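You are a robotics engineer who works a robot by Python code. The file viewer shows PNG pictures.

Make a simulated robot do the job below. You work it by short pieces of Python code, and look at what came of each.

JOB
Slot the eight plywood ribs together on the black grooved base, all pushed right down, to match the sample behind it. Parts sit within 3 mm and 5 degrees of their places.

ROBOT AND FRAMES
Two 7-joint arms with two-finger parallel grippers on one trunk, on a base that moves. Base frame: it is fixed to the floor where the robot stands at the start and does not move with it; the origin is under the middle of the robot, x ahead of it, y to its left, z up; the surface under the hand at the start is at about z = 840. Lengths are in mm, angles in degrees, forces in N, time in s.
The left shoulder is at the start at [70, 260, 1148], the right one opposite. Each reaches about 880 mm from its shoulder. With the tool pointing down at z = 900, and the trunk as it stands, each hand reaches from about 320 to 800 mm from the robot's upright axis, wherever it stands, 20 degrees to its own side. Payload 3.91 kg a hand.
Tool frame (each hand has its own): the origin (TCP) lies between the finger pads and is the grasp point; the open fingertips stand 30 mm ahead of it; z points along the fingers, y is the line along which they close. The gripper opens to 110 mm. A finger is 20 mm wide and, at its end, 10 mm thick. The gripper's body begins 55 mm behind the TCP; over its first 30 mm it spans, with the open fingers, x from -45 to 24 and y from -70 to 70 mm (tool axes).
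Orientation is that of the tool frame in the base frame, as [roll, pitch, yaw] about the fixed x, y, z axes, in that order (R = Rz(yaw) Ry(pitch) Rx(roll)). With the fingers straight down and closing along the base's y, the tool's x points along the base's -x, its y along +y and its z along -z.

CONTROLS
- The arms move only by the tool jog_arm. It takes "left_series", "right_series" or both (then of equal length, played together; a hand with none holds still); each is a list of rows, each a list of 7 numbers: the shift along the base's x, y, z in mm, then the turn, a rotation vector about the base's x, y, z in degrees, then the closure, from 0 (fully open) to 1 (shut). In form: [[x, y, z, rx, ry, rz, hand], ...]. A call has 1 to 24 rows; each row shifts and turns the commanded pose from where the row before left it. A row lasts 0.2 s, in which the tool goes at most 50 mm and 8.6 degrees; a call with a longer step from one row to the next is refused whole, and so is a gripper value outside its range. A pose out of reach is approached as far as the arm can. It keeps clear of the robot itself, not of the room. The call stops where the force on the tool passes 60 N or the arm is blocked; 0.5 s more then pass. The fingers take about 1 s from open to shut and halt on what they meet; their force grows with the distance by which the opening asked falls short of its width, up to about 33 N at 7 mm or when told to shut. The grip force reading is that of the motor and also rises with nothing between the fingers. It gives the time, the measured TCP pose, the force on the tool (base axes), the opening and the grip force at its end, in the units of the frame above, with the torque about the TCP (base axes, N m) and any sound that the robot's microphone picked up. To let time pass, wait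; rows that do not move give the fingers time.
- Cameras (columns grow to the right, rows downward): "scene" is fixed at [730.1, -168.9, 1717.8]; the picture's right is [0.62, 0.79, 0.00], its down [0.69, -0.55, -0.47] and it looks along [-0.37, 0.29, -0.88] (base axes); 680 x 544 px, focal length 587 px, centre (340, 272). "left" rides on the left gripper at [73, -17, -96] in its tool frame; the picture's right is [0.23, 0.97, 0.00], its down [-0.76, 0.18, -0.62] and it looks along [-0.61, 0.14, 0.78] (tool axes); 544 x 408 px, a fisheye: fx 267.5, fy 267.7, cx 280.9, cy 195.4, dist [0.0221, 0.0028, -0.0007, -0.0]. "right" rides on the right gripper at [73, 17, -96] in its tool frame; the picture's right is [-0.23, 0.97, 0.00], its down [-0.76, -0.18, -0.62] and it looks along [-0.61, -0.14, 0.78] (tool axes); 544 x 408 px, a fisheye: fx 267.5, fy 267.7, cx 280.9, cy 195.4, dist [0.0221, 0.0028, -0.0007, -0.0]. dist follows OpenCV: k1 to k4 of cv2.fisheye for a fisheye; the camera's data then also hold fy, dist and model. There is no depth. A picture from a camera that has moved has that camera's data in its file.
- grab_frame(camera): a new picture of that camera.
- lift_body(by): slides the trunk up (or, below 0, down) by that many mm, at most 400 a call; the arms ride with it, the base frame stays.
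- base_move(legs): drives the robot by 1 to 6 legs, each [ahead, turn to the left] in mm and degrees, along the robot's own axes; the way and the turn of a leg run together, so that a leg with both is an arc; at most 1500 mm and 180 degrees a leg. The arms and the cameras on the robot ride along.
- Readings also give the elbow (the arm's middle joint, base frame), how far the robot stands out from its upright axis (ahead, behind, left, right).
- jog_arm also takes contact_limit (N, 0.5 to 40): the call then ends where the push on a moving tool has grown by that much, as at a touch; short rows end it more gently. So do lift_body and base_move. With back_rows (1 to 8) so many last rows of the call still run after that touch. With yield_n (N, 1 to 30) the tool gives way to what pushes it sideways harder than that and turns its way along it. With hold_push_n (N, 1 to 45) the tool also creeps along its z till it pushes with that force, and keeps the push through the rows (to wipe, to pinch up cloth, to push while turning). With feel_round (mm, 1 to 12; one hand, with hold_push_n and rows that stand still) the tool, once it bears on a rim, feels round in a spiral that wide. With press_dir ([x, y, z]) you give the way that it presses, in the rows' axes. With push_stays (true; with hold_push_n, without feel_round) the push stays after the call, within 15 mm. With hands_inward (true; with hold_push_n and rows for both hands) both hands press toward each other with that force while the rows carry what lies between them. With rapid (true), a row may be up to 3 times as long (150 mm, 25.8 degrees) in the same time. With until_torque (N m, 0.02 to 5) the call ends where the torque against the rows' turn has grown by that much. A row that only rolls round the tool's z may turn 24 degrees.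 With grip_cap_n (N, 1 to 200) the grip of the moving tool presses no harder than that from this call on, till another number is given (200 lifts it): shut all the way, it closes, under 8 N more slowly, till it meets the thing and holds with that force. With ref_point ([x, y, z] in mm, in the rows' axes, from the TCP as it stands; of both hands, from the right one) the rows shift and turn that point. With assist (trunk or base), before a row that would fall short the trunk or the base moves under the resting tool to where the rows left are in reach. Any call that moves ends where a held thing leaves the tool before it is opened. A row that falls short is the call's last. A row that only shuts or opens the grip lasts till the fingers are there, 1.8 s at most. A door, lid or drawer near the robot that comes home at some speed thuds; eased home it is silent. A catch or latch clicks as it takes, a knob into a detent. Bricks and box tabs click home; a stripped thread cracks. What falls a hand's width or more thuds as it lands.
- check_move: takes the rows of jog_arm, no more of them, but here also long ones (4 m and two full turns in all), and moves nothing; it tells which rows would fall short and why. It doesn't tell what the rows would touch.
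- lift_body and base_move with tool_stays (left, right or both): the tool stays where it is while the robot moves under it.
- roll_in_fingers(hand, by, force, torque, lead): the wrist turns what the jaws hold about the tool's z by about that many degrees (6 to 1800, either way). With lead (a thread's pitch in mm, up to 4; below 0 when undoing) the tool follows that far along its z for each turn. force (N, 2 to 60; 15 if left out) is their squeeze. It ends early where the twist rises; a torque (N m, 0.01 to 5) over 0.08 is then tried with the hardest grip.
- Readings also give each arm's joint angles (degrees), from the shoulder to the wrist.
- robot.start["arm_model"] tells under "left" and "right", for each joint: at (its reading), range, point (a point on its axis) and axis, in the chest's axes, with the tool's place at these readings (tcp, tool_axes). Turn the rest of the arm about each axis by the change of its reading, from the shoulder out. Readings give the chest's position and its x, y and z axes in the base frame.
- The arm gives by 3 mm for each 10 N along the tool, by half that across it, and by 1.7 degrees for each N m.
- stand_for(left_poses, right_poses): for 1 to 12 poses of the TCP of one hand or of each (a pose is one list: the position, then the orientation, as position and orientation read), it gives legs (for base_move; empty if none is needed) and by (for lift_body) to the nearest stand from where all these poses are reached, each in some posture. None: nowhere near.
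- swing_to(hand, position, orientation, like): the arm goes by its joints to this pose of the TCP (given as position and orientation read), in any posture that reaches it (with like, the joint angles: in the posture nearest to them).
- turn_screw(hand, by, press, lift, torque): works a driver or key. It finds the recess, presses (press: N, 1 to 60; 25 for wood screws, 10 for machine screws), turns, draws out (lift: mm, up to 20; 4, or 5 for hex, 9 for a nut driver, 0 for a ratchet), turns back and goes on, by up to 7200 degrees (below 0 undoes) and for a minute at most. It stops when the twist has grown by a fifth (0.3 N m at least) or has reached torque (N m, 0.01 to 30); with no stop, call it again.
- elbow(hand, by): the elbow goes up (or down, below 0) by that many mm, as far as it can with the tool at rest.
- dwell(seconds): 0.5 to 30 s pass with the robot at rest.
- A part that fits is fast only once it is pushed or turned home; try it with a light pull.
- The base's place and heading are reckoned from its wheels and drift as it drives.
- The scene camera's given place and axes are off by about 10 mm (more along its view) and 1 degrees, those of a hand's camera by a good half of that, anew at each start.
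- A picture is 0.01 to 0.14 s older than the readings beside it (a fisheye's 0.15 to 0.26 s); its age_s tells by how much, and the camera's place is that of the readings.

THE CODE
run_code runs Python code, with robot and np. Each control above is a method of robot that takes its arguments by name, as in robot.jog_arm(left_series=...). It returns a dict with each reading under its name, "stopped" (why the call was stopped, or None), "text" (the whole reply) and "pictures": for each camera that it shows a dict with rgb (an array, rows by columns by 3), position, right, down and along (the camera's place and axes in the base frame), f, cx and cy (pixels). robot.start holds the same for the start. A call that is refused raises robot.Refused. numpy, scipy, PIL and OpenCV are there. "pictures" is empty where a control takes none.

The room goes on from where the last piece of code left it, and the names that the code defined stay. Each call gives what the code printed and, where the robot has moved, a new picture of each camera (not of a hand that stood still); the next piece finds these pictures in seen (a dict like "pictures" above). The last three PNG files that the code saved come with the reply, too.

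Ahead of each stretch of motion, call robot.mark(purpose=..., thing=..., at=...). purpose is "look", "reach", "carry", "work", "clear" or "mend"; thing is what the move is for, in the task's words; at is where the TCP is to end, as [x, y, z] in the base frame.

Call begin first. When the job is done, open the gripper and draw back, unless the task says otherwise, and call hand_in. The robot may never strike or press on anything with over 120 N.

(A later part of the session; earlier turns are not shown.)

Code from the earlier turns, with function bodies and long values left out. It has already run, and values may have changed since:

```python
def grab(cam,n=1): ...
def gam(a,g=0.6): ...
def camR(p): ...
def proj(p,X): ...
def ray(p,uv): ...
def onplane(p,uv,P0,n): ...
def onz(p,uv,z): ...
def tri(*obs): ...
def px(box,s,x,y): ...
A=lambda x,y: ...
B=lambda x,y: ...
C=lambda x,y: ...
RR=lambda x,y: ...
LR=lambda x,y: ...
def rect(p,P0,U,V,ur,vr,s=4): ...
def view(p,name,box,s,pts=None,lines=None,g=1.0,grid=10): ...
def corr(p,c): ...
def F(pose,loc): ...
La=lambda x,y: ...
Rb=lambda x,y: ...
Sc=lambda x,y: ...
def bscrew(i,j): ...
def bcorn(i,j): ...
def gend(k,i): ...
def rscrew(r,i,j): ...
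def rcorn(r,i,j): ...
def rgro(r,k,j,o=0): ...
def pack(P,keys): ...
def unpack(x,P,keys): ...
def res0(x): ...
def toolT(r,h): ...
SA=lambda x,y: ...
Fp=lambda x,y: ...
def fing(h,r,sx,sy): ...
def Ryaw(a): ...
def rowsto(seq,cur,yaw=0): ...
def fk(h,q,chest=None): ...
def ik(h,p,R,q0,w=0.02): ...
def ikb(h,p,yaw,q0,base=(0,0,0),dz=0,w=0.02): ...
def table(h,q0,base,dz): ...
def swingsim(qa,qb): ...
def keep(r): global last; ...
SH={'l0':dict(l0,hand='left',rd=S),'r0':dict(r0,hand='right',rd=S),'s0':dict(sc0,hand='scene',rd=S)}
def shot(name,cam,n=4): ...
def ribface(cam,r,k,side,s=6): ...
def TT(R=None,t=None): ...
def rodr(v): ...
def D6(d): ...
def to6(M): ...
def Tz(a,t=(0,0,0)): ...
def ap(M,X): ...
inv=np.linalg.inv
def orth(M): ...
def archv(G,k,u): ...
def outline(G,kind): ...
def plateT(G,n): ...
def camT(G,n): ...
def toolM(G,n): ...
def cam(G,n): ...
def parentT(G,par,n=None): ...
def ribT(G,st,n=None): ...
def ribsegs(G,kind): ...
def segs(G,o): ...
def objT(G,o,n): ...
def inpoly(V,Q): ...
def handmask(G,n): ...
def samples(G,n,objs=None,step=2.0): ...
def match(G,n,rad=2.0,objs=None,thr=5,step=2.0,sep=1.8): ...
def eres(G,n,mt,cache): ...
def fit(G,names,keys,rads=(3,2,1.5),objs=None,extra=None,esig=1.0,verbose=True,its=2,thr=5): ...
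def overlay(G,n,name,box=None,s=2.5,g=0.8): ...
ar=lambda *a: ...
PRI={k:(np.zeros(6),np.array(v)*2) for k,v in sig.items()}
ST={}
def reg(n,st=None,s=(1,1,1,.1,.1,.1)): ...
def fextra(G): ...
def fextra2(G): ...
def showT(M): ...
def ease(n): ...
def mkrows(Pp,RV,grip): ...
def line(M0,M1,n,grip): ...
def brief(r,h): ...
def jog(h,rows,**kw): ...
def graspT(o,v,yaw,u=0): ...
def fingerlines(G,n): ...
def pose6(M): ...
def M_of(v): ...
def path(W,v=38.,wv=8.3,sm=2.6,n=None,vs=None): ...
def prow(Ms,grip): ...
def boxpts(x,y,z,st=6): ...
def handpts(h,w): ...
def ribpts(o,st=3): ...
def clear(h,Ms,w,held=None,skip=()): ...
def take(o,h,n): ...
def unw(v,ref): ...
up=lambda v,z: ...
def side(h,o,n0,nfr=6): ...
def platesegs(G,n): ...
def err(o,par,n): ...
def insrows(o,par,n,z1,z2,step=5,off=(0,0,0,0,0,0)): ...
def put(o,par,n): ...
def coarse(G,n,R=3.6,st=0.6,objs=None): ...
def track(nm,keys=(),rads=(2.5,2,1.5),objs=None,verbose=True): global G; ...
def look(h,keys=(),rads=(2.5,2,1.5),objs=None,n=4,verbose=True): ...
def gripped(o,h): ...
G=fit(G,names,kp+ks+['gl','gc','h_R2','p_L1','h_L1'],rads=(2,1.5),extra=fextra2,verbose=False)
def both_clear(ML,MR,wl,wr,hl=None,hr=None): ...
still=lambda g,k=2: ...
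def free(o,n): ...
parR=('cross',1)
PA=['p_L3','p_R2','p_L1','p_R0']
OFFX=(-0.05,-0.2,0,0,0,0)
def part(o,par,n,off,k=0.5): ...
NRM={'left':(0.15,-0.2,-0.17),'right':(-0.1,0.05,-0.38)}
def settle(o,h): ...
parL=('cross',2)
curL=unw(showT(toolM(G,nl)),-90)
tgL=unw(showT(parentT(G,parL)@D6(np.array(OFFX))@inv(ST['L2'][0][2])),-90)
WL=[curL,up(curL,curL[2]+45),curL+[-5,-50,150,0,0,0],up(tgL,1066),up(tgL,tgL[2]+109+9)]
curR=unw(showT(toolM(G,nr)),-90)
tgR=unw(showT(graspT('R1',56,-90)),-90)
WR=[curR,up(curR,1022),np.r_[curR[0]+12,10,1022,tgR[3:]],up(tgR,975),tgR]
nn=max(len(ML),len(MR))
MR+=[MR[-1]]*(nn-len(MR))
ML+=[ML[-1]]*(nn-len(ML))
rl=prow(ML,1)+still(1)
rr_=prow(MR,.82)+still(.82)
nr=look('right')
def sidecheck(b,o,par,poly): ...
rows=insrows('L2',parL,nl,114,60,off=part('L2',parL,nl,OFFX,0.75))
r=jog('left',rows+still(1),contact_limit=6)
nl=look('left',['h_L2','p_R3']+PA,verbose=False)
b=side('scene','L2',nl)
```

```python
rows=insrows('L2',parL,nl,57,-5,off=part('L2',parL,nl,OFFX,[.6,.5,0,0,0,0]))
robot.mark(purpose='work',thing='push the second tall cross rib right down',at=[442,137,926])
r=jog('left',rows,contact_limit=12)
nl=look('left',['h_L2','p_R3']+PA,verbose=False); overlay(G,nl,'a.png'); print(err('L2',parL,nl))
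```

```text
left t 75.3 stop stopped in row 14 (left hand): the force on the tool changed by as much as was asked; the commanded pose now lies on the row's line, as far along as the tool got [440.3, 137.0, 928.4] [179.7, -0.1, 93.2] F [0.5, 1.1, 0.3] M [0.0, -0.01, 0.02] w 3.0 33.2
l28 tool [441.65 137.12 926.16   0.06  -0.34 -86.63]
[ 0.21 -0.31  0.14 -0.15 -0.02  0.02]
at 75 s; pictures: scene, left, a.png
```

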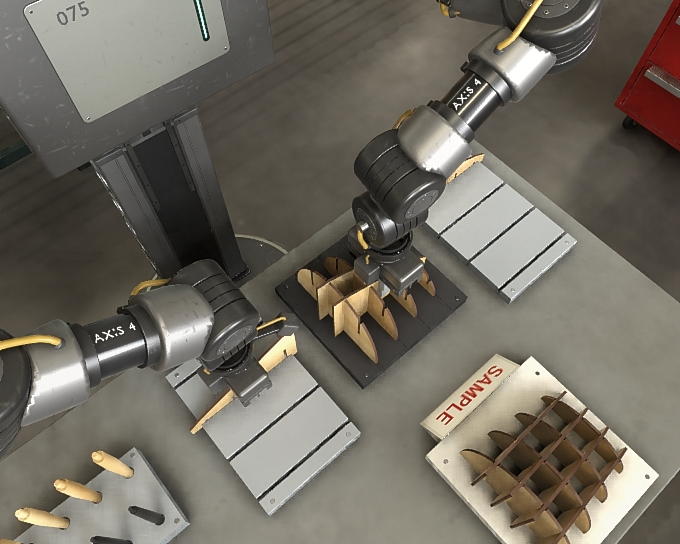

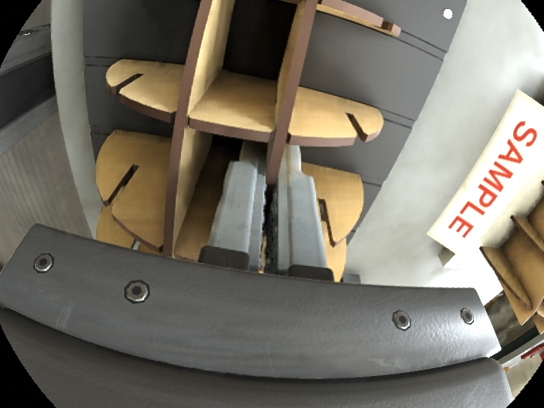

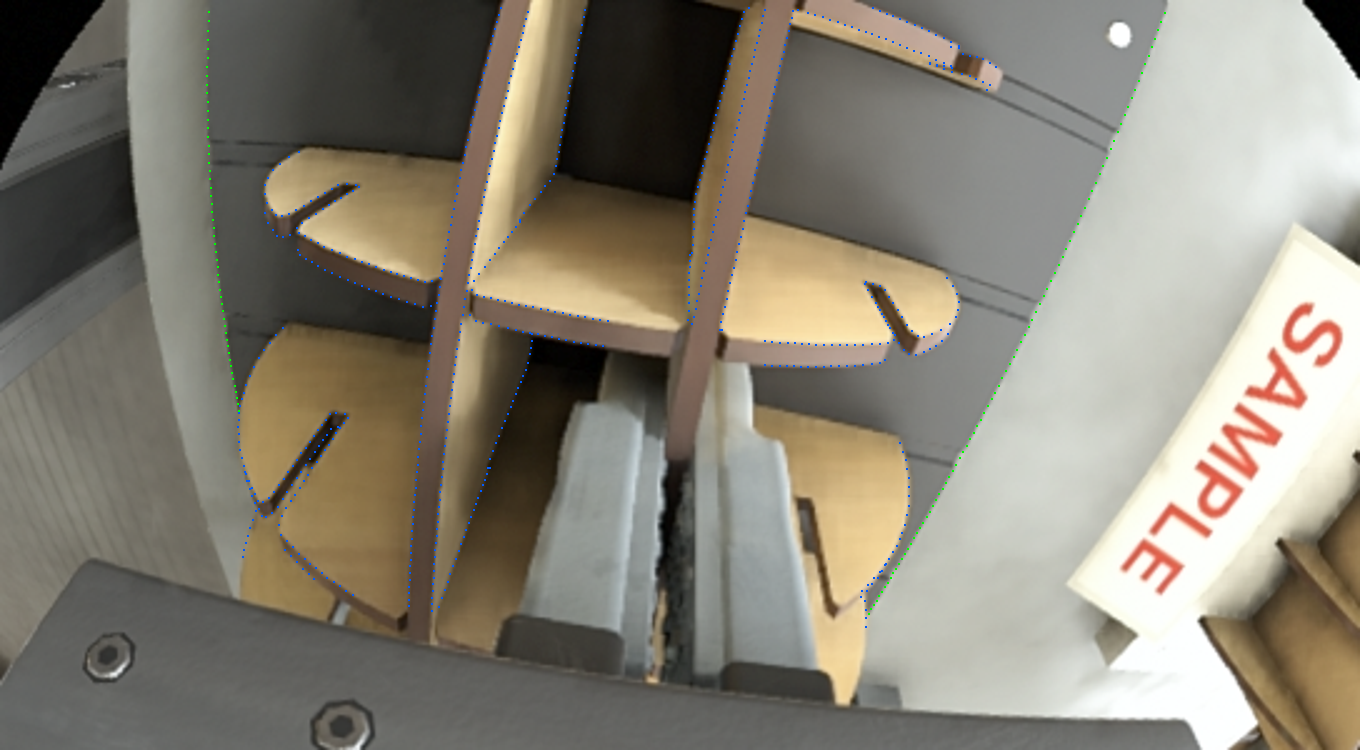

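```python
put('L2',parL,'l28'); PRI['p_L2']=(ar(0,-.1,.2,0,0,0),[1,.4,1,.6,.2,.3])
robot.mark(purpose='clear',thing='let go of the second tall cross rib, while the right hand grips a low cross rib',at=[442,137,926])
r=keep(robot.jog_arm(left_series=[[0,0,0,0,0,0,.84]],right_series=[[0,0,0,0,0,0,1]])); brief(r,'left'); brief(r,'right')
nr=gripped('R1','right'); settle('R1','right'); overlay(G,nr,'a.png'); nl=look('left',PA+['p_R3','p_L2'],verbose=False)
parR=('cross',0)
curR=unw(showT(toolM(G,nr)),-90); tgR=unw(showT(parentT(G,parR)@D6(np.array(OFFX))@inv(ST['R1'][0][2])),-270); print(curR,tgR)
curL=unw(showT(toolM(G,nl)),-90); tgL=unw(showT(graspT('L0',57,-90)),-90)
ML=path([curL,up(curL,1015),up(tgL,995),tgL],vs=[32,38,30]); mid=up(curR,tgR[2]+130)
MR=path([curR,mid],vs=[20],n=len(ML)-1)
clear('left',ML,18); both_clear(ML,MR,18,4,None,'R1')
MR2=path([mid,up(tgR,tgR[2]+124)],wv=8.3,sm=2.2); clear('right',MR2,4,'R1'); both_clear([ML[-1]]*len(MR2),MR2,18,4,None,'R1')
MR3=path([up(tgR,tgR[2]+124),tgR]); clear('right',MR3,18)
rl=prow(ML,.84); rr_=prow(MR,1); rr2=prow(MR2,1)
print(robot.check_move(left_series=rl,right_series=rr_)['text'])
chk=prow([MR[0],MR[-1]]+MR2[2::2]+MR3[2::2]+[MR3[-1]],1); chl=prow([ML[0],ML[-1]],.84)+still(.84,len(chk)-1)
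print(robot.check_move(left_series=chl,right_series=chk)['text'])
```

```text
left t 75.8 stop None [440.6, 137.1, 928.1] [179.7, -0.1, 93.2] F [-0.3, -0.4, 0.5] M [-0.02, -0.01, -0.01] w 18.1 0.1
right t 75.8 stop None [430.6, -119.1, 901.2] [-179.8, -0.2, 93.2] F [2.0, 0.6, -0.2] M [0.03, -0.01, -0.04] w 3.4 32.8
r24 989 med|e| 0.15 {'rr': 876, 'R1': 113}
  d_r24 [ 0.03 -0.5  -0.01 -0.03 -0.09 -0.04] +- [0.16 0.16 0.08 0.05 0.04 0.04]
  g_R1 [-0.06  0.01  0.02  0.23  0.   -0.13] +- [0.19 0.2  0.3  0.2  0.19 0.16]
r24 tool [ 431.52 -117.06  900.39    0.11    0.14  -86.84]
in hand [ 0.98  0.63 57.97] normal [-0.26 57.3  -0.36] lateral at TCP -0.2615461216835898
l29 tool [441.7  137.06 925.99   0.04  -0.39 -86.61]
[ 431.52 -117.06  900.39    0.11    0.14  -86.84] [ 369.87  132.42  913.19   -0.07   -0.68 -266.35]
16 rows L2:6 L2:6 L2:6 L2:15 L2:36 R3:51 R3:62 L0:44 L0:35 L0:34 L0:38 L0:31 L0:11 L0:6 L0:6 L0:6
hands [98, 98, 99, 105, 118, 137, 164, 196, 229, 264, 298, 327, 343, 346, 346, 346, 346]
24 rows R3:58 L2:50 L2:41 L2:36 L2:36 L2:37 L2:41 L2:43 L2:42 L2:39 L2:35 L2:31 R3:23 R3:16 R3:12 R3:11 R3:12 R3:12 R3:11 R3:10 R3:11 R3:16 L3:21 L3:24
hands [346, 342, 331, 317, 305, 296, 290, 286, 284, 281, 269, 259, 250, 233, 217, 203, 190, 179, 170, 154, 135, 119, 104, 96, 93]
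6 rows R3:58 R2:39 R2:15 R3:9 R3:8 R3:8
every row is in reach
every row is in reach
at 76 s; pictures: scene, right, left, a.png
```

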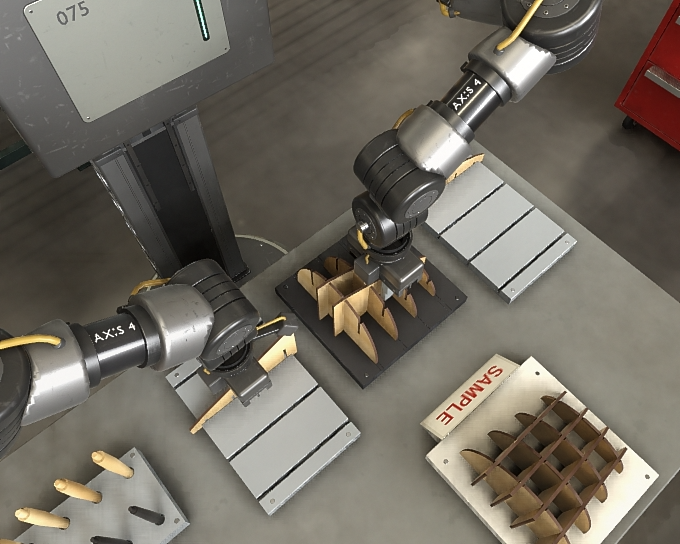

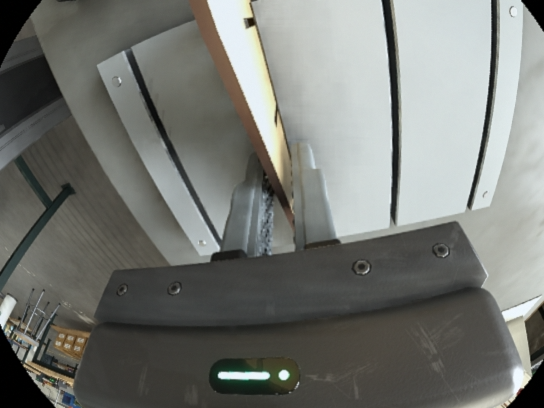

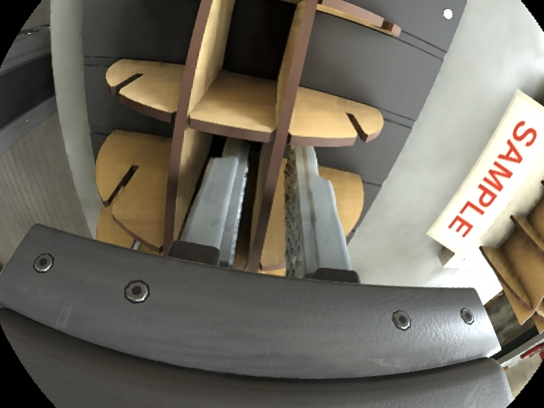

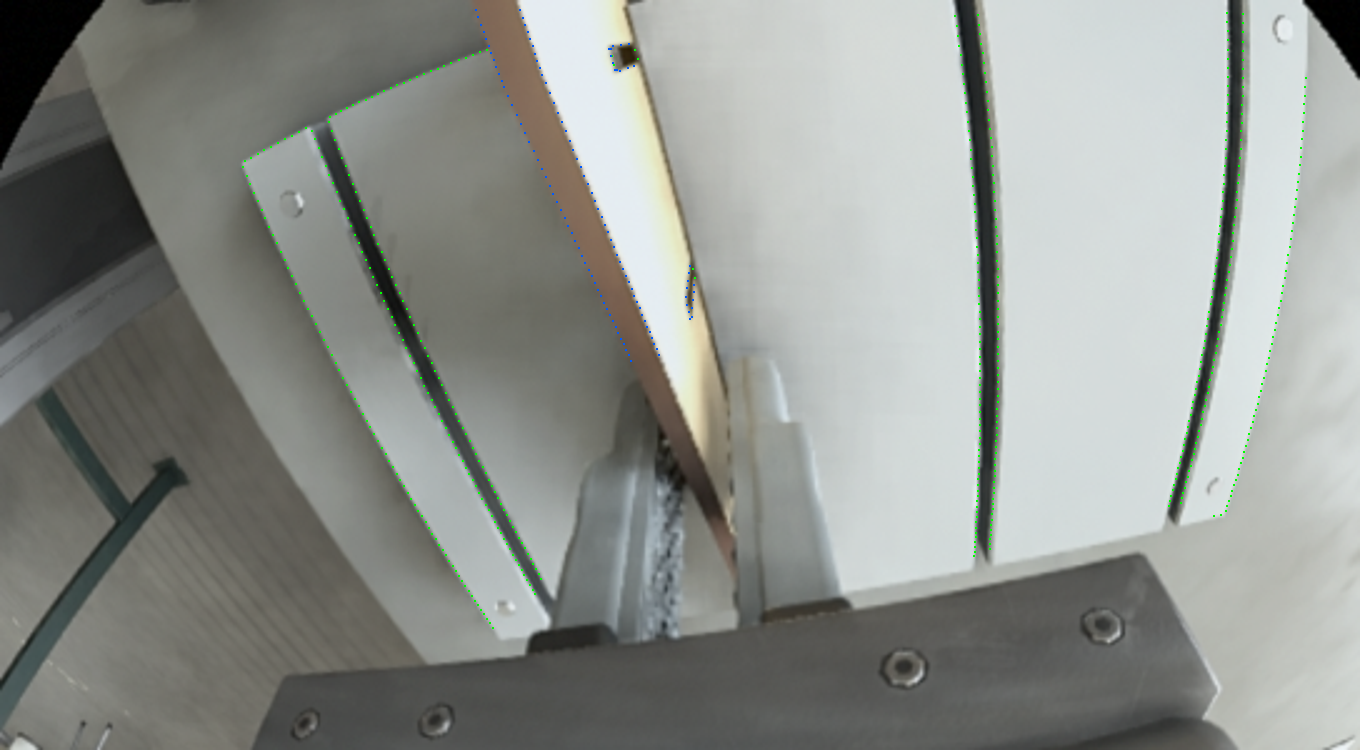

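```python
def settle(o,h):
    H=ST[o][0][2].copy(); a,b,d=NRM[h]; sg=-np.sign(H[1,1]); nn=sg*np.array([a/57.3,-1,b/57.3]); nn/=np.linalg.norm(nn)
    H=TT(rodr(np.degrees(np.cross(H[:3,1],nn))))@H; H[:3,3]+=nn*(inv(H)[1,3]-sg*d)
    ST[o]=(('hand',h,H),ST[o][1])
ST['R1']=SH['r24']['st']['R1']; take('R1','right','r24'); settle('R1','right')
tgR=unw(showT(parentT(G,parR)@D6(np.array(OFFX))@inv(ST['R1'][0][2])),-270); print(tgR)
mid=up(curR,tgR[2]+140); MR=path([curR,mid],vs=[20],n=len(ML)-1)
MR2=path([mid,up(tgR,tgR[2]+128)],wv=8.3,sm=2.2); clear('right',MR2,4,'R1')
rr_=prow(MR,1); rr2=prow(MR2,1); assert len(rr2)<=24
robot.mark(purpose='carry',thing='low cross rib, turned end for end, to the near outer slots, while the left hand goes to the last rib',at=[float(v) for v in tgR[:3].round()])
r=keep(robot.jog_arm(left_series=rl,right_series=rr_)); brief(r,'left'); brief(r,'right')
assert r['stopped'] is None and r['right_grip_width']>2
r=jog('right',rr2); r=jog('right',still(1,1))
nl=look('left'); print(tgL)
PX=['p_R3','p_L2']
nr=look('right',['h_R1']+PX+PA); overlay(G,nr,'a.png'); print(err('R1',parR,nr))
b=side('scene','R1',nr); overlay(G,b,'b.png',(275,195,445,375),6)
```

```text
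[ 369.35  132.39  913.19   -0.11   -0.06 -267.06]
24 rows R3:61 L2:55 L2:45 L2:40 L2:39 L2:40 L2:43 L2:45 L2:44 L2:41 L2:37 L2:33 R3:26 R3:20 R3:18 R3:17 R3:17 R3:17 R3:16 R3:15 R3:15 R3:19 L3:25 L3:27
left t 79.5 stop None [331.7, 379.9, 900.0] [-179.7, -0.1, 93.2] F [0.5, 0.7, 0.1] M [0.02, 0.01, 0.01] w 18.1 0.0
right t 79.5 stop None [429.4, -118.7, 1053.7] [-179.7, -0.1, 93.3] F [-0.2, -0.2, 0.4] M [-0.06, 0.01, 0.0] w 3.0 32.8
right t 84.8 stop None [368.7, 129.9, 1040.9] [-179.8, 0.1, -86.8] F [0.3, 0.9, -0.9] M [-0.02, 0.04, 0.0] w 3.0 33.2
right t 85.1 stop None [369.2, 129.8, 1040.5] [-179.9, 0.0, -86.8] F [-0.2, -0.7, -0.8] M [0.04, 0.03, 0.02] w 3.0 32.9
l30 984 med|e| 0.26 {'lr': 783, 'L0': 201}
  d_l30 [ 0.69  0.89  0.65  0.06  0.08 -0.08] +- [0.11 0.21 0.13 0.05 0.05 0.04]
l30 tool [334.19 380.86 899.8    0.22   0.17 -86.84]
[335.1  379.99 899.37   0.     0.   -86.92]
r25 1013 med|e| 0.16 {'base': 191, 'rr': 25, 'lr': 75, 'L3': 117, 'R2': 94, 'L1': 90, 'R0': 29, 'R1': 148, 'L2': 179, 'R3': 65}
  d_r25 [ 0.99 -2.19 -1.24  0.02 -0.01  0.13] +- [0.43 0.42 0.28 0.06 0.07 0.06]
  h_R1 [-0.02 -0.12  0.08 -0.06  0.05 -0.02] +- [0.25 0.15 0.46 0.13 0.42 0.16]
  p_R3 [ 0.3  -0.23  0.46  0.23  0.   -0.11] +- [0.85 0.36 0.93 0.32 0.19 0.19]
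  p_L2 [ 0.71 -0.17  0.34  0.16  0.07  0.11] +- [0.36 0.32 0.8  0.31 0.18 0.19]
  p_L3 [ 0.15 -0.02  0.81 -0.16 -0.   -0.  ] +- [0.3  0.22 0.3  0.17 0.05 0.09]
  p_R2 [-0.15 -0.07  0.84  0.26  0.    0.01] +- [0.24 0.22 0.29 0.22 0.05 0.1 ]
  p_L1 [ 0.04  0.08  0.82 -0.2  -0.    0.01] +- [0.23 0.22 0.28 0.3  0.05 0.11]
  p_R0 [ 0.11  0.05  0.83 -0.11 -0.    0.01] +- [0.26 0.23 0.28 0.49 0.05 0.12]
r25 tool [ 368.15  129.76 1040.17    0.01   -0.18   93.09]
[ -2.52   0.89 127.06  -0.19  -0.06   0.13]
at 85 s; pictures: scene, right, left, a.png, b.png
```

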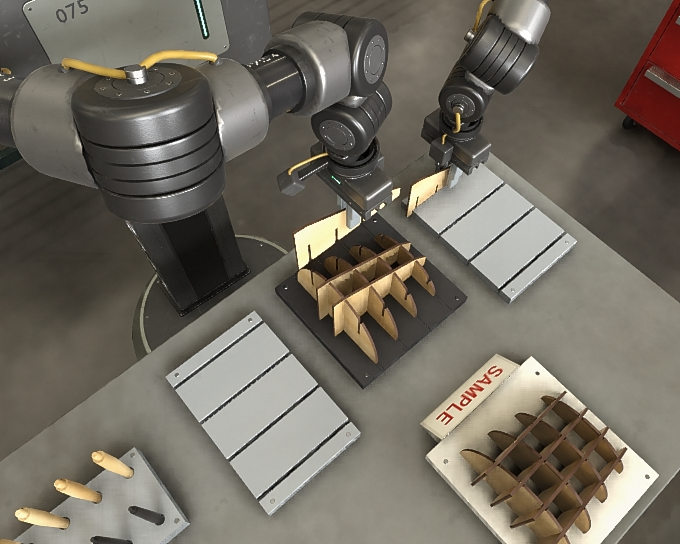

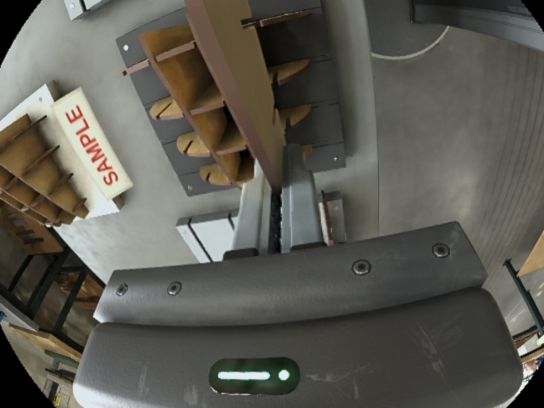

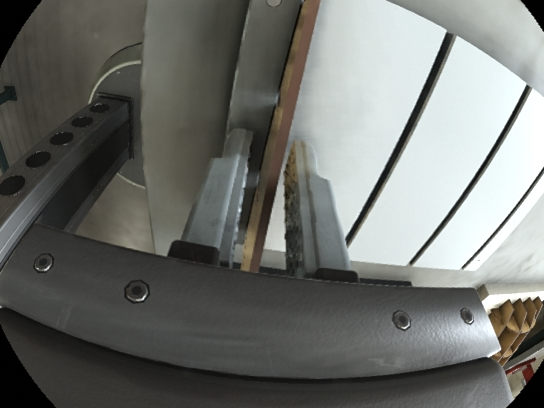

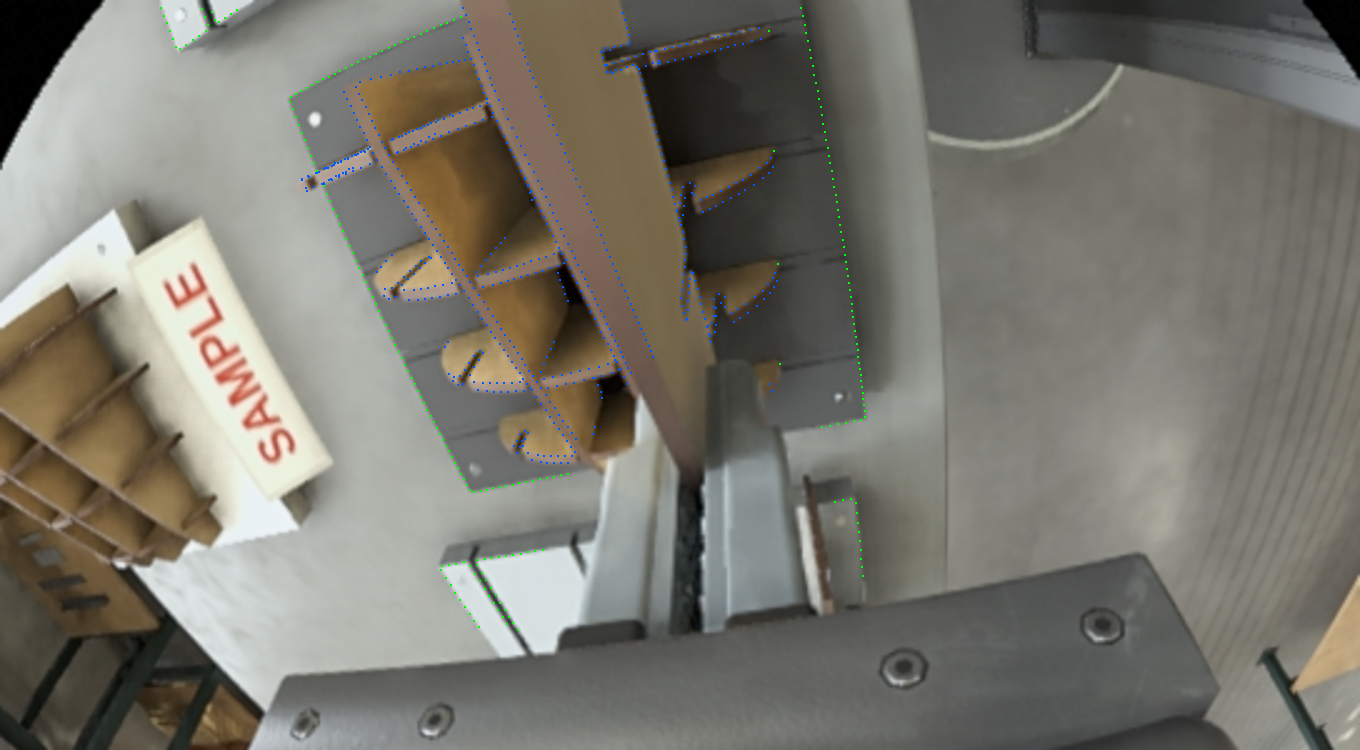

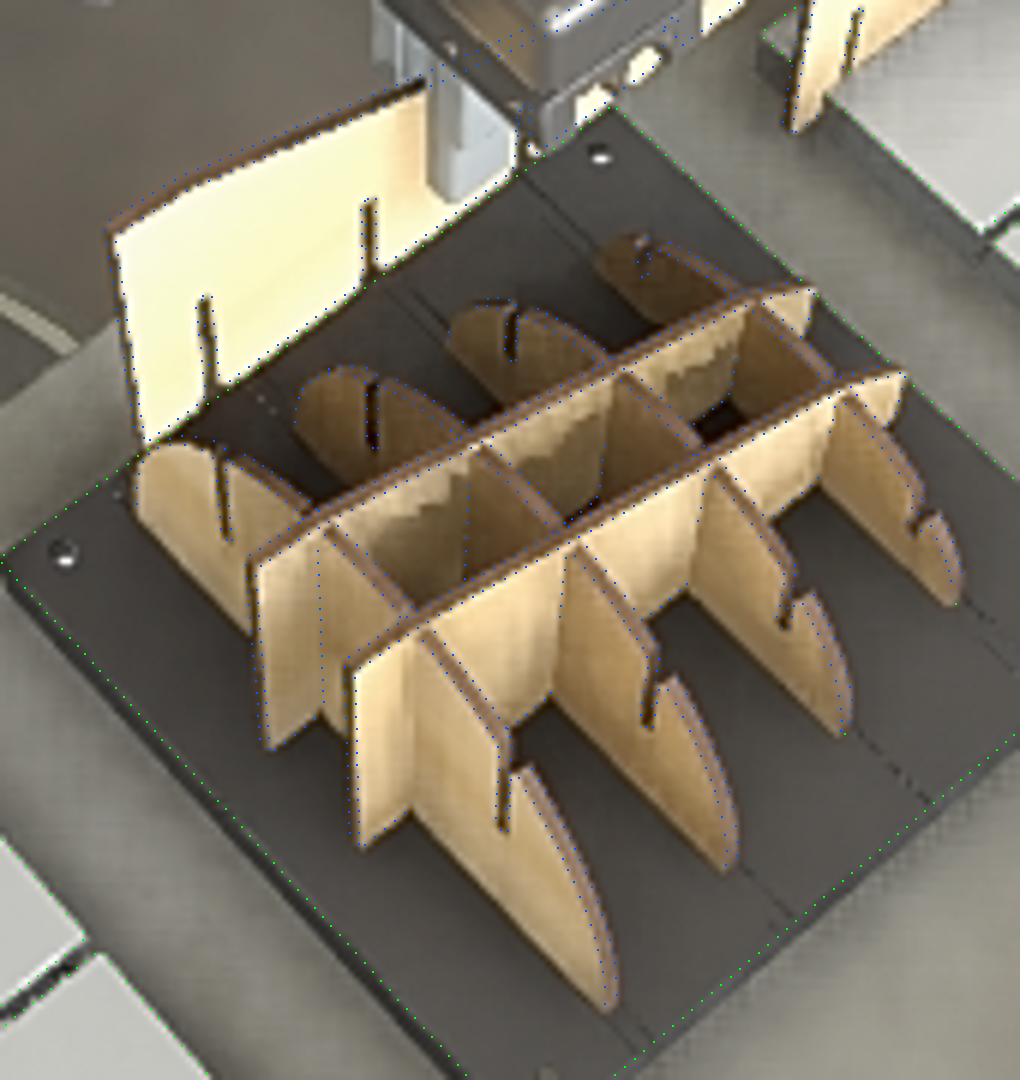

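```python
sidecheck(b,'R1',parR,[(343,180),(343,228),(364,232),(450,215),(450,150)])
rows=insrows('R1',parR,nr,122,52,off=part('R1',parR,nr,OFFX,[.8,.8,0,.5,0,0]))
r=jog('right',rows+still(1),contact_limit=6)
nr=look('right',['h_R1']+PX+PA,verbose=False); print(err('R1',parR,nr))
b=side('scene','R1',nr); sidecheck(b,'R1',parR,[(338,180),(338,246),(364,250),(450,235),(450,150)]); overlay(G,b,'b.png',(275,195,445,375),6)
```

```text
scene says [-0.09 -0.14 -0.31  0.03 -0.06  0.  ] [ -2.61   0.74 126.76  -0.16  -0.12   0.13]
right t 88.7 stop None [367.7, 132.7, 965.5] [-179.9, 0.0, -86.8] F [-0.3, 1.0, -0.3] M [0.01, 0.0, 0.0] w 3.0 33.0
r26 tool [368.26 132.17 965.01  -0.16  -0.11  93.08]
[-0.16  0.74 51.87 -0.06  0.08  0.1 ]
scene says [ 0.31 -0.09 -0.16 -0.    0.04  0.02] [ 0.14  0.65 51.71 -0.06  0.12  0.11]
at 89 s; pictures: scene, right, b.png
```

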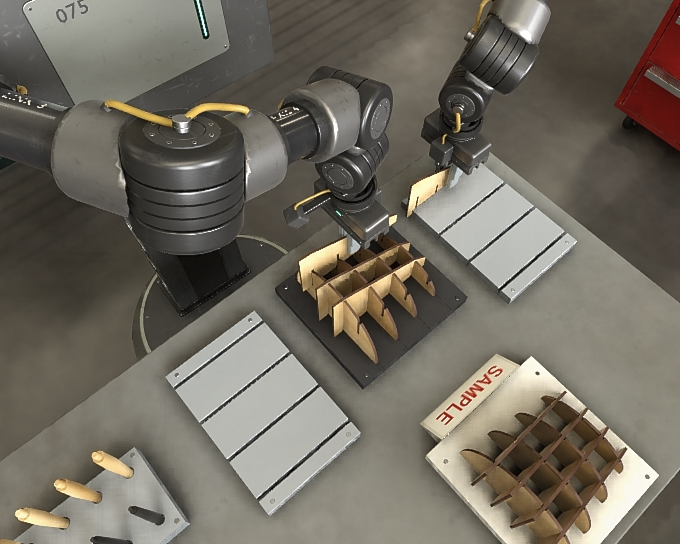

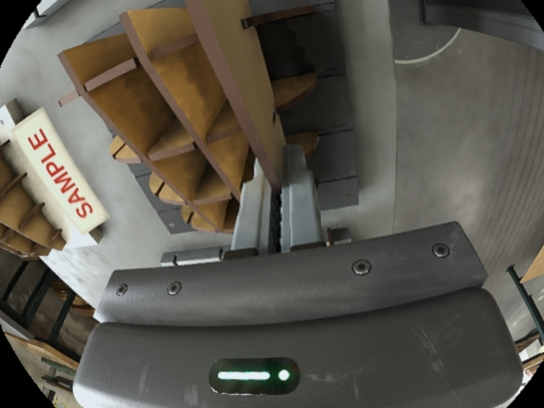

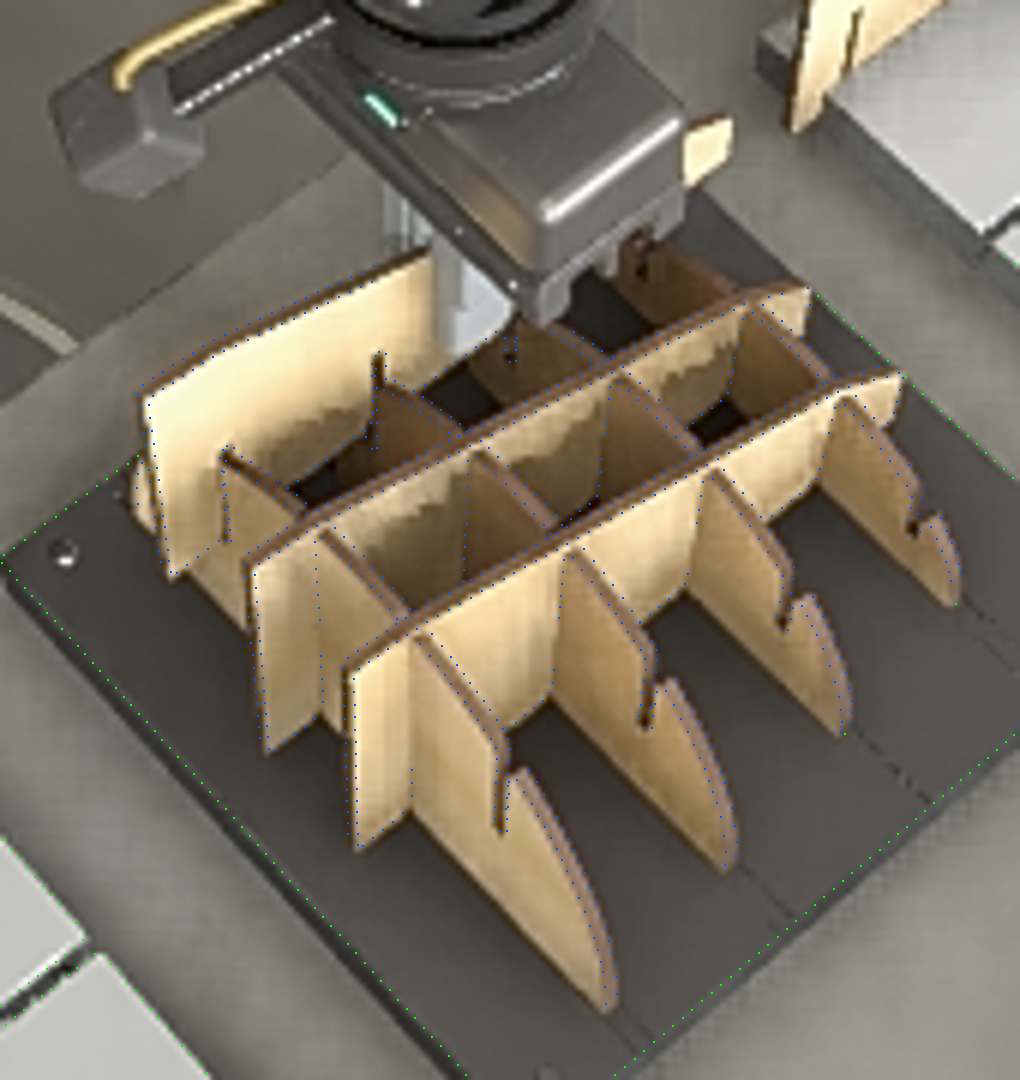

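```python
for k in PA+PX: print(k,G[k])
rows=insrows('R1',parR,nr,50,-5,off=part('R1',parR,nr,OFFX,[0,.9,0,0,0,0]))
robot.mark(purpose='work',thing='push the low cross rib right down',at=[369,132,913])
r=jog('right',rows,contact_limit=12)
nr=look('right',['h_R1']+PX+PA); print(err('R1',parR,nr)); overlay(G,nr,'a.png')
```

```text
p_L3 [ 0.13  0.14  0.83  0.4  -0.    0.03]
p_R2 [-0.17  0.02  0.82 -0.21 -0.   -0.01]
p_L1 [ 0.15 -0.04  0.75  0.35 -0.    0.01]
p_R0 [ 0.11 -0.03  0.72  0.15  0.   -0.  ]
p_R3 [ 0.12 -0.06  0.79  0.    0.05 -0.  ]
p_L2 [ 0.21 -0.11  0.6   0.17  0.09  0.16]
right t 91.9 stop stopped in row 12 (right hand): the force on the tool changed by as much as was asked; the commanded pose now lies on the row's line, as far along as the tool got [369.0, 133.2, 914.9] [-179.8, 0.1, -86.8] F [0.3, 0.9, 0.4] M [-0.12, -0.02, -0.01] w 3.0 32.7
r27 1054 med|e| 0.15 {'base': 67, 'L3': 153, 'R2': 142, 'L1': 14, 'R1': 157, 'L2': 170, 'R3': 351}
  d_r27 [-0.1  -2.6   0.11  0.02  0.02  0.03] +- [0.33 0.34 0.29 0.08 0.08 0.08]
  h_R1 [ 0.01 -0.12  0.1  -0.01  0.16 -0.08] +- [0.42 0.17 0.49 0.14 0.42 0.15]
  p_R3 [ 0.1   0.09  0.98 -0.1   0.16  0.05] +- [0.28 0.28 0.4  0.21 0.13 0.15]
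  p_L2 [ 0.17 -0.09  0.61 -0.12  0.14  0.15] +- [0.94 0.39 0.54 0.43 0.15 0.26]
  p_L3 [ 0.07  0.09  0.94  0.43 -0.   -0.04] +- [0.29 0.22 0.29 0.16 0.05 0.09]
  p_R2 [-0.27  0.07  0.77 -0.51 -0.    0.02] +- [0.24 0.23 0.26 0.22 0.05 0.1 ]
  p_L1 [ 0.17 -0.02  0.8   0.08  0.   -0.  ] +- [0.29 0.25 0.29 0.57 0.05 0.12]
  p_R0 [ 0.15 -0.    0.8   0.    0.   -0.  ] +- [0.3  0.25 0.3  0.6  0.05 0.12]
r27 tool [369.89 132.62 913.3    0.04  -0.28  93.08]
[ 0.29 -1.11  0.22 -0.24  0.02  0.06]
at 92 s; pictures: scene, right, a.png
```

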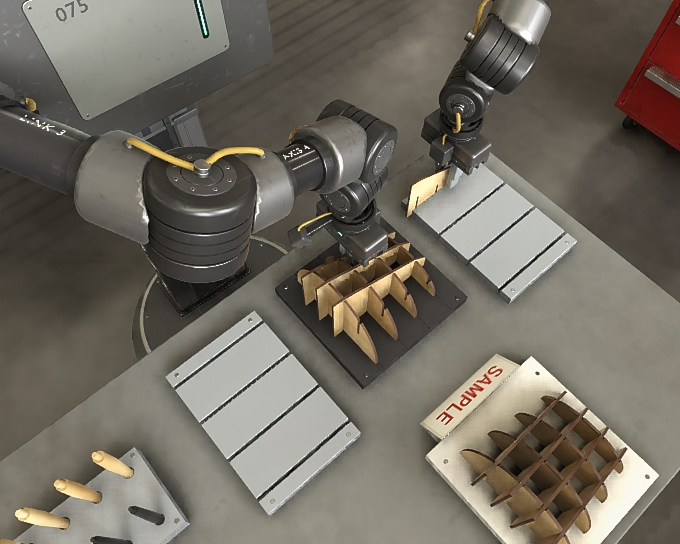

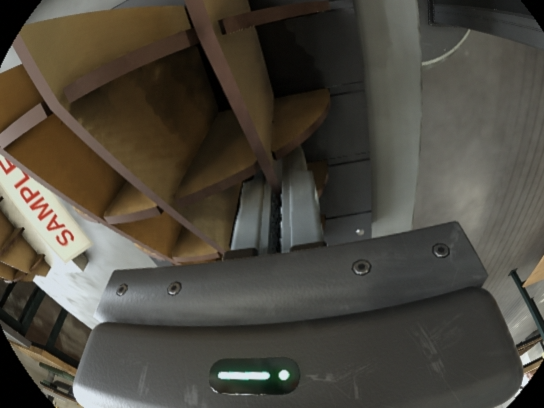

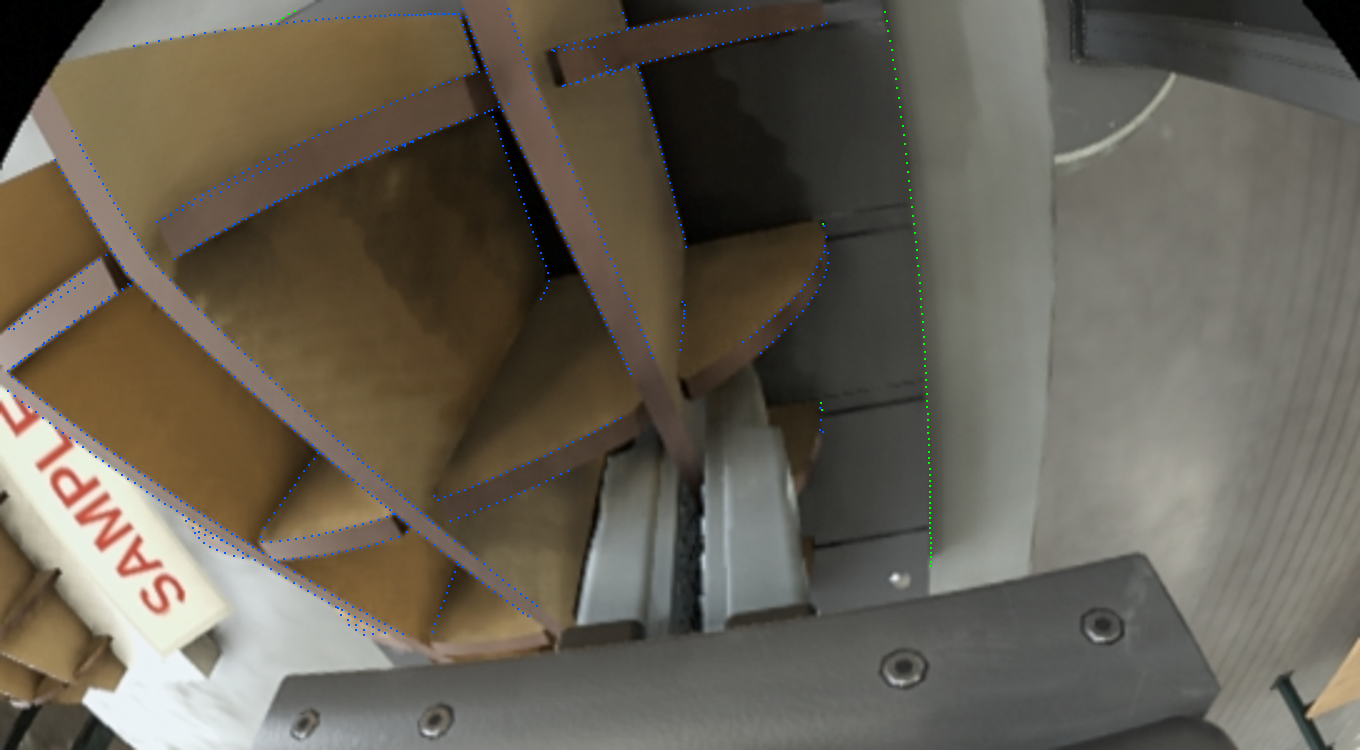

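```python
put('R1',parR,'r27'); PRI['p_R1']=(ar(0,-.2,.3,0,0,0),[1,.6,1,.6,.2,.3])
robot.mark(purpose='clear',thing='let go of the low cross rib, while the left hand grips the last rib',at=[370,133,913])
r=keep(robot.jog_arm(left_series=still(1),right_series=still(.85))); brief(r,'left'); brief(r,'right')
nl=gripped('L0','left'); settle('L0','left'); overlay(G,nl,'a.png'); nr=look('right',PA+PX+['p_R1'],verbose=False); print(G['p_R1'])
parL=('cross',3)
curL=unw(showT(toolM(G,nl)),-90); tgL=unw(showT(parentT(G,parL)@D6(np.array(OFFX))@inv(ST['L0'][0][2])),-90); print(curL,tgL)
WL=[curL,up(curL,curL[2]+45),curL+[45,-30,150,0,0,0],up(tgL,tgL[2]+132),up(tgL,tgL[2]+104)]
curR=unw(showT(toolM(G,nr)),-270); rest=np.r_[440,-130,1030,curR[3:]]
WR=[curR,up(curR,1025),rest]
ML=path(WL,vs=[20,30,28,14]); MR=path(WR,vs=[30,34]); nn=max(len(ML),len(MR)); MR+=[MR[-1]]*(nn-len(MR)); ML+=[ML[-1]]*(nn-len(ML))
clear('left',ML,4,'L0'); clear('right',MR,17); both_clear(ML,MR,4,17,'L0')
rl=prow(ML,1)+still(1); rr_=prow(MR,np.clip(.85-(np.arange(nn-1)-8)*.17,0,.85))+still(0)
print(robot.check_move(left_series=rl,right_series=rr_)['text'])
```

```text
left t 92.9 stop None [333.7, 380.0, 900.6] [-180.0, -0.1, 93.2] F [2.6, 1.8, -0.2] M [0.03, -0.06, -0.03] w 3.2 32.6
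right t 92.9 stop None [369.5, 132.1, 914.4] [-179.9, 0.0, -86.8] F [-0.4, 0.4, 0.3] M [0.0, -0.03, -0.01] w 15.7 0.1
l31 913 med|e| 0.15 {'lr': 830, 'L0': 83}
  d_l31 [ 1.77 -0.35  0.18  0.1   0.01 -0.09] +- [0.15 0.21 0.13 0.05 0.05 0.05]
  g_L0 [-0.    0.04  0.   -0.1  -0.   -0.02] +- [0.3  0.39 0.3  0.4  0.2  0.19]
l31 tool [335.09 381.13 899.91   0.13   0.18 -86.81]
in hand [-1.13  0.18 57.53] normal [  0.16 -57.3    0.27] lateral at TCP -0.08288315678721561
r28 tool [370.   131.34 913.    -0.03  -0.15  93.14]
[-0.15 -0.45  1.62 -0.1   0.11  0.14]
[335.09 381.13 899.91   0.13   0.18 -86.81] [477.75 138.04 912.75   0.15  -0.19 -86.81]
20 rows R1:54 R1:54 R1:53 R1:52 R1:53 R1:63 R3:77 R3:84 R3:84 R3:75 L1:64 L2:56 R2:45 L2:37 L3:31 L3:27 L3:24 L3:16 L3:10 L3:8
20 rows R1:6 R1:6 R1:6 R2:13 R2:25 R3:38 R3:31 R3:26 R3:26 R3:33 R3:58 R3:87 R3:116 R3:141 R3:156 R3:160 R3:160 R3:160 R3:160 R3:160
hands [113, 114, 115, 117, 117, 117, 122, 134, 147, 157, 164, 170, 177, 181, 174, 155, 134, 124, 124, 126, 127]
every row is in reach
at 93 s; pictures: scene, right, left, a.png
```

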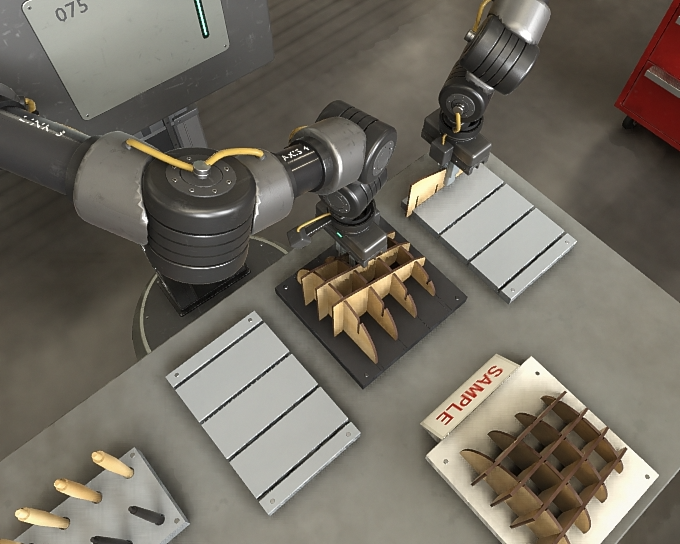

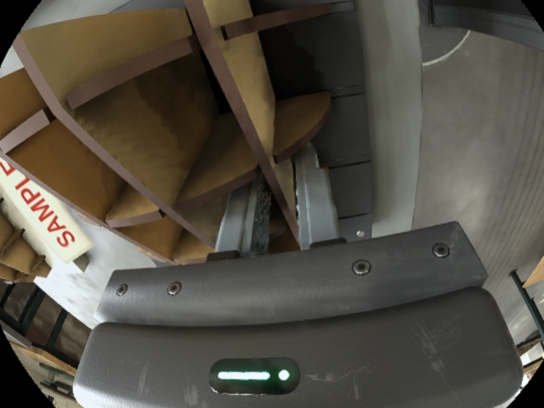

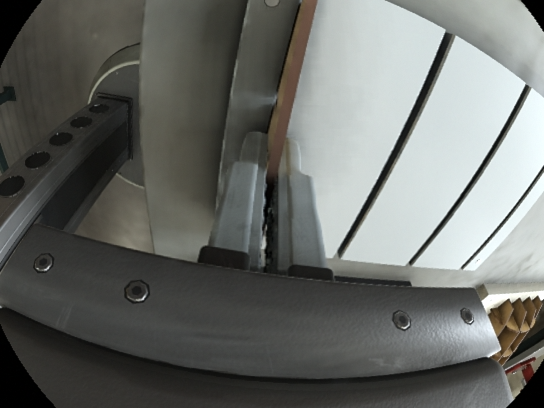

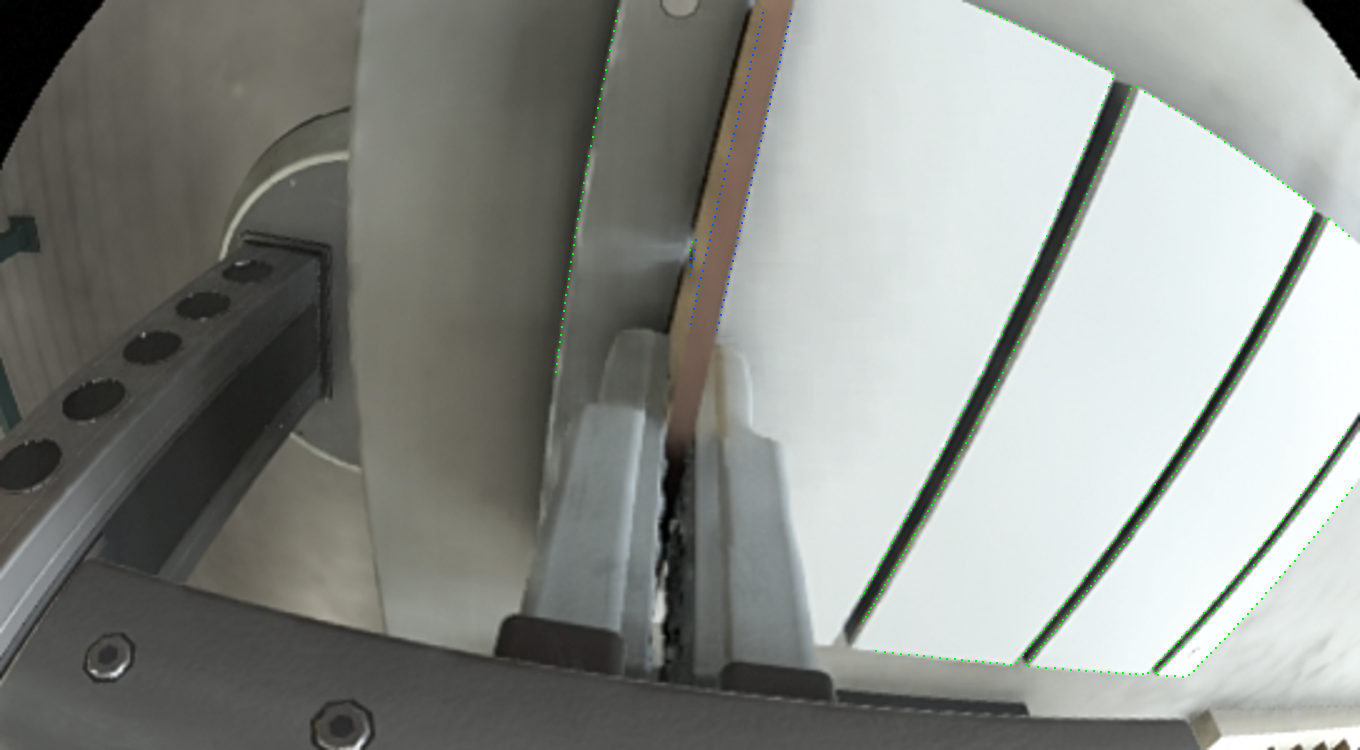

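```python
robot.mark(purpose='carry',thing='last low cross rib to the far outer slots, while the right hand draws back',at=[float(v) for v in tgL[:3].round()])
r=keep(robot.jog_arm(left_series=rl,right_series=rr_)); brief(r,'left'); brief(r,'right')
PX=['p_R3','p_L2','p_R1']
nl=look('left',['h_L0']+PX+PA); overlay(G,nl,'a.png'); print(err('L0',parL,nl))
b=side('scene','L0',nl); sidecheck(b,'L0',parL,[(370,200),(370,268),(398,270),(398,288),(470,288),(470,180)]); overlay(G,b,'b.png',(285,215,455,375),7)
```

```text
left t 97.5 stop None [476.5, 136.3, 1017.7] [179.8, 0.0, 93.2] F [-0.1, 0.3, -0.4] M [0.0, -0.02, 0.02] w 3.2 32.9
right t 97.5 stop None [438.5, -129.1, 1031.8] [-179.9, 0.0, -86.6] F [-0.6, -0.8, 0.0] M [-0.01, -0.07, -0.03] w 109.7 0.2
l32 1426 med|e| 0.12 {'base': 151, 'rr': 36, 'L3': 98, 'R2': 151, 'L1': 137, 'R0': 2, 'L0': 188, 'R1': 194, 'L2': 215, 'R3': 254}
  d_l32 [ 1.22 -0.5   0.29 -0.07  0.11  0.03] +- [0.36 0.39 0.29 0.08 0.06 0.06]
  h_L0 [-0.07 -0.01  0.11  0.   -0.08 -0.08] +- [0.46 0.14 0.48 0.11 0.49 0.13]
  p_R3 [ 0.03  0.01  0.46 -0.04  0.01 -0.05] +- [0.56 0.23 0.79 0.18 0.19 0.12]
  p_L2 [-0.12 -0.48  0.17 -0.2  -0.01  0.06] +- [0.65 0.18 0.94 0.14 0.2  0.11]
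  p_R1 [-0.13 -0.4   0.34 -0.07  0.01  0.  ] +- [0.47 0.34 0.71 0.26 0.19 0.16]
  p_L3 [ 0.18  0.    0.8   0.15  0.   -0.01] +- [0.2  0.24 0.27 0.26 0.05 0.12]
  p_R2 [-0.24  0.01  0.83 -0.28 -0.   -0.03] +- [0.17 0.23 0.26 0.23 0.05 0.1 ]
  p_L1 [ 0.23  0.01  0.81  0.45  0.   -0.03] +- [0.21 0.22 0.29 0.25 0.05 0.09]
  p_R0 [ 0.15 -0.03  0.8   0.04  0.   -0.01] +- [0.3  0.24 0.3  0.59 0.05 0.12]
l32 tool [ 477.87  137.89 1016.89   -0.12   -0.19  -86.81]
[ -0.55  -0.3  104.25   0.02   0.19  -0.08]
scene says [-0.12 -0.17 -0.17 -0.05 -0.04  0.04] [ -0.67  -0.47 104.09  -0.03   0.15  -0.04]
at 98 s; pictures: scene, right, left, a.png, b.png
```

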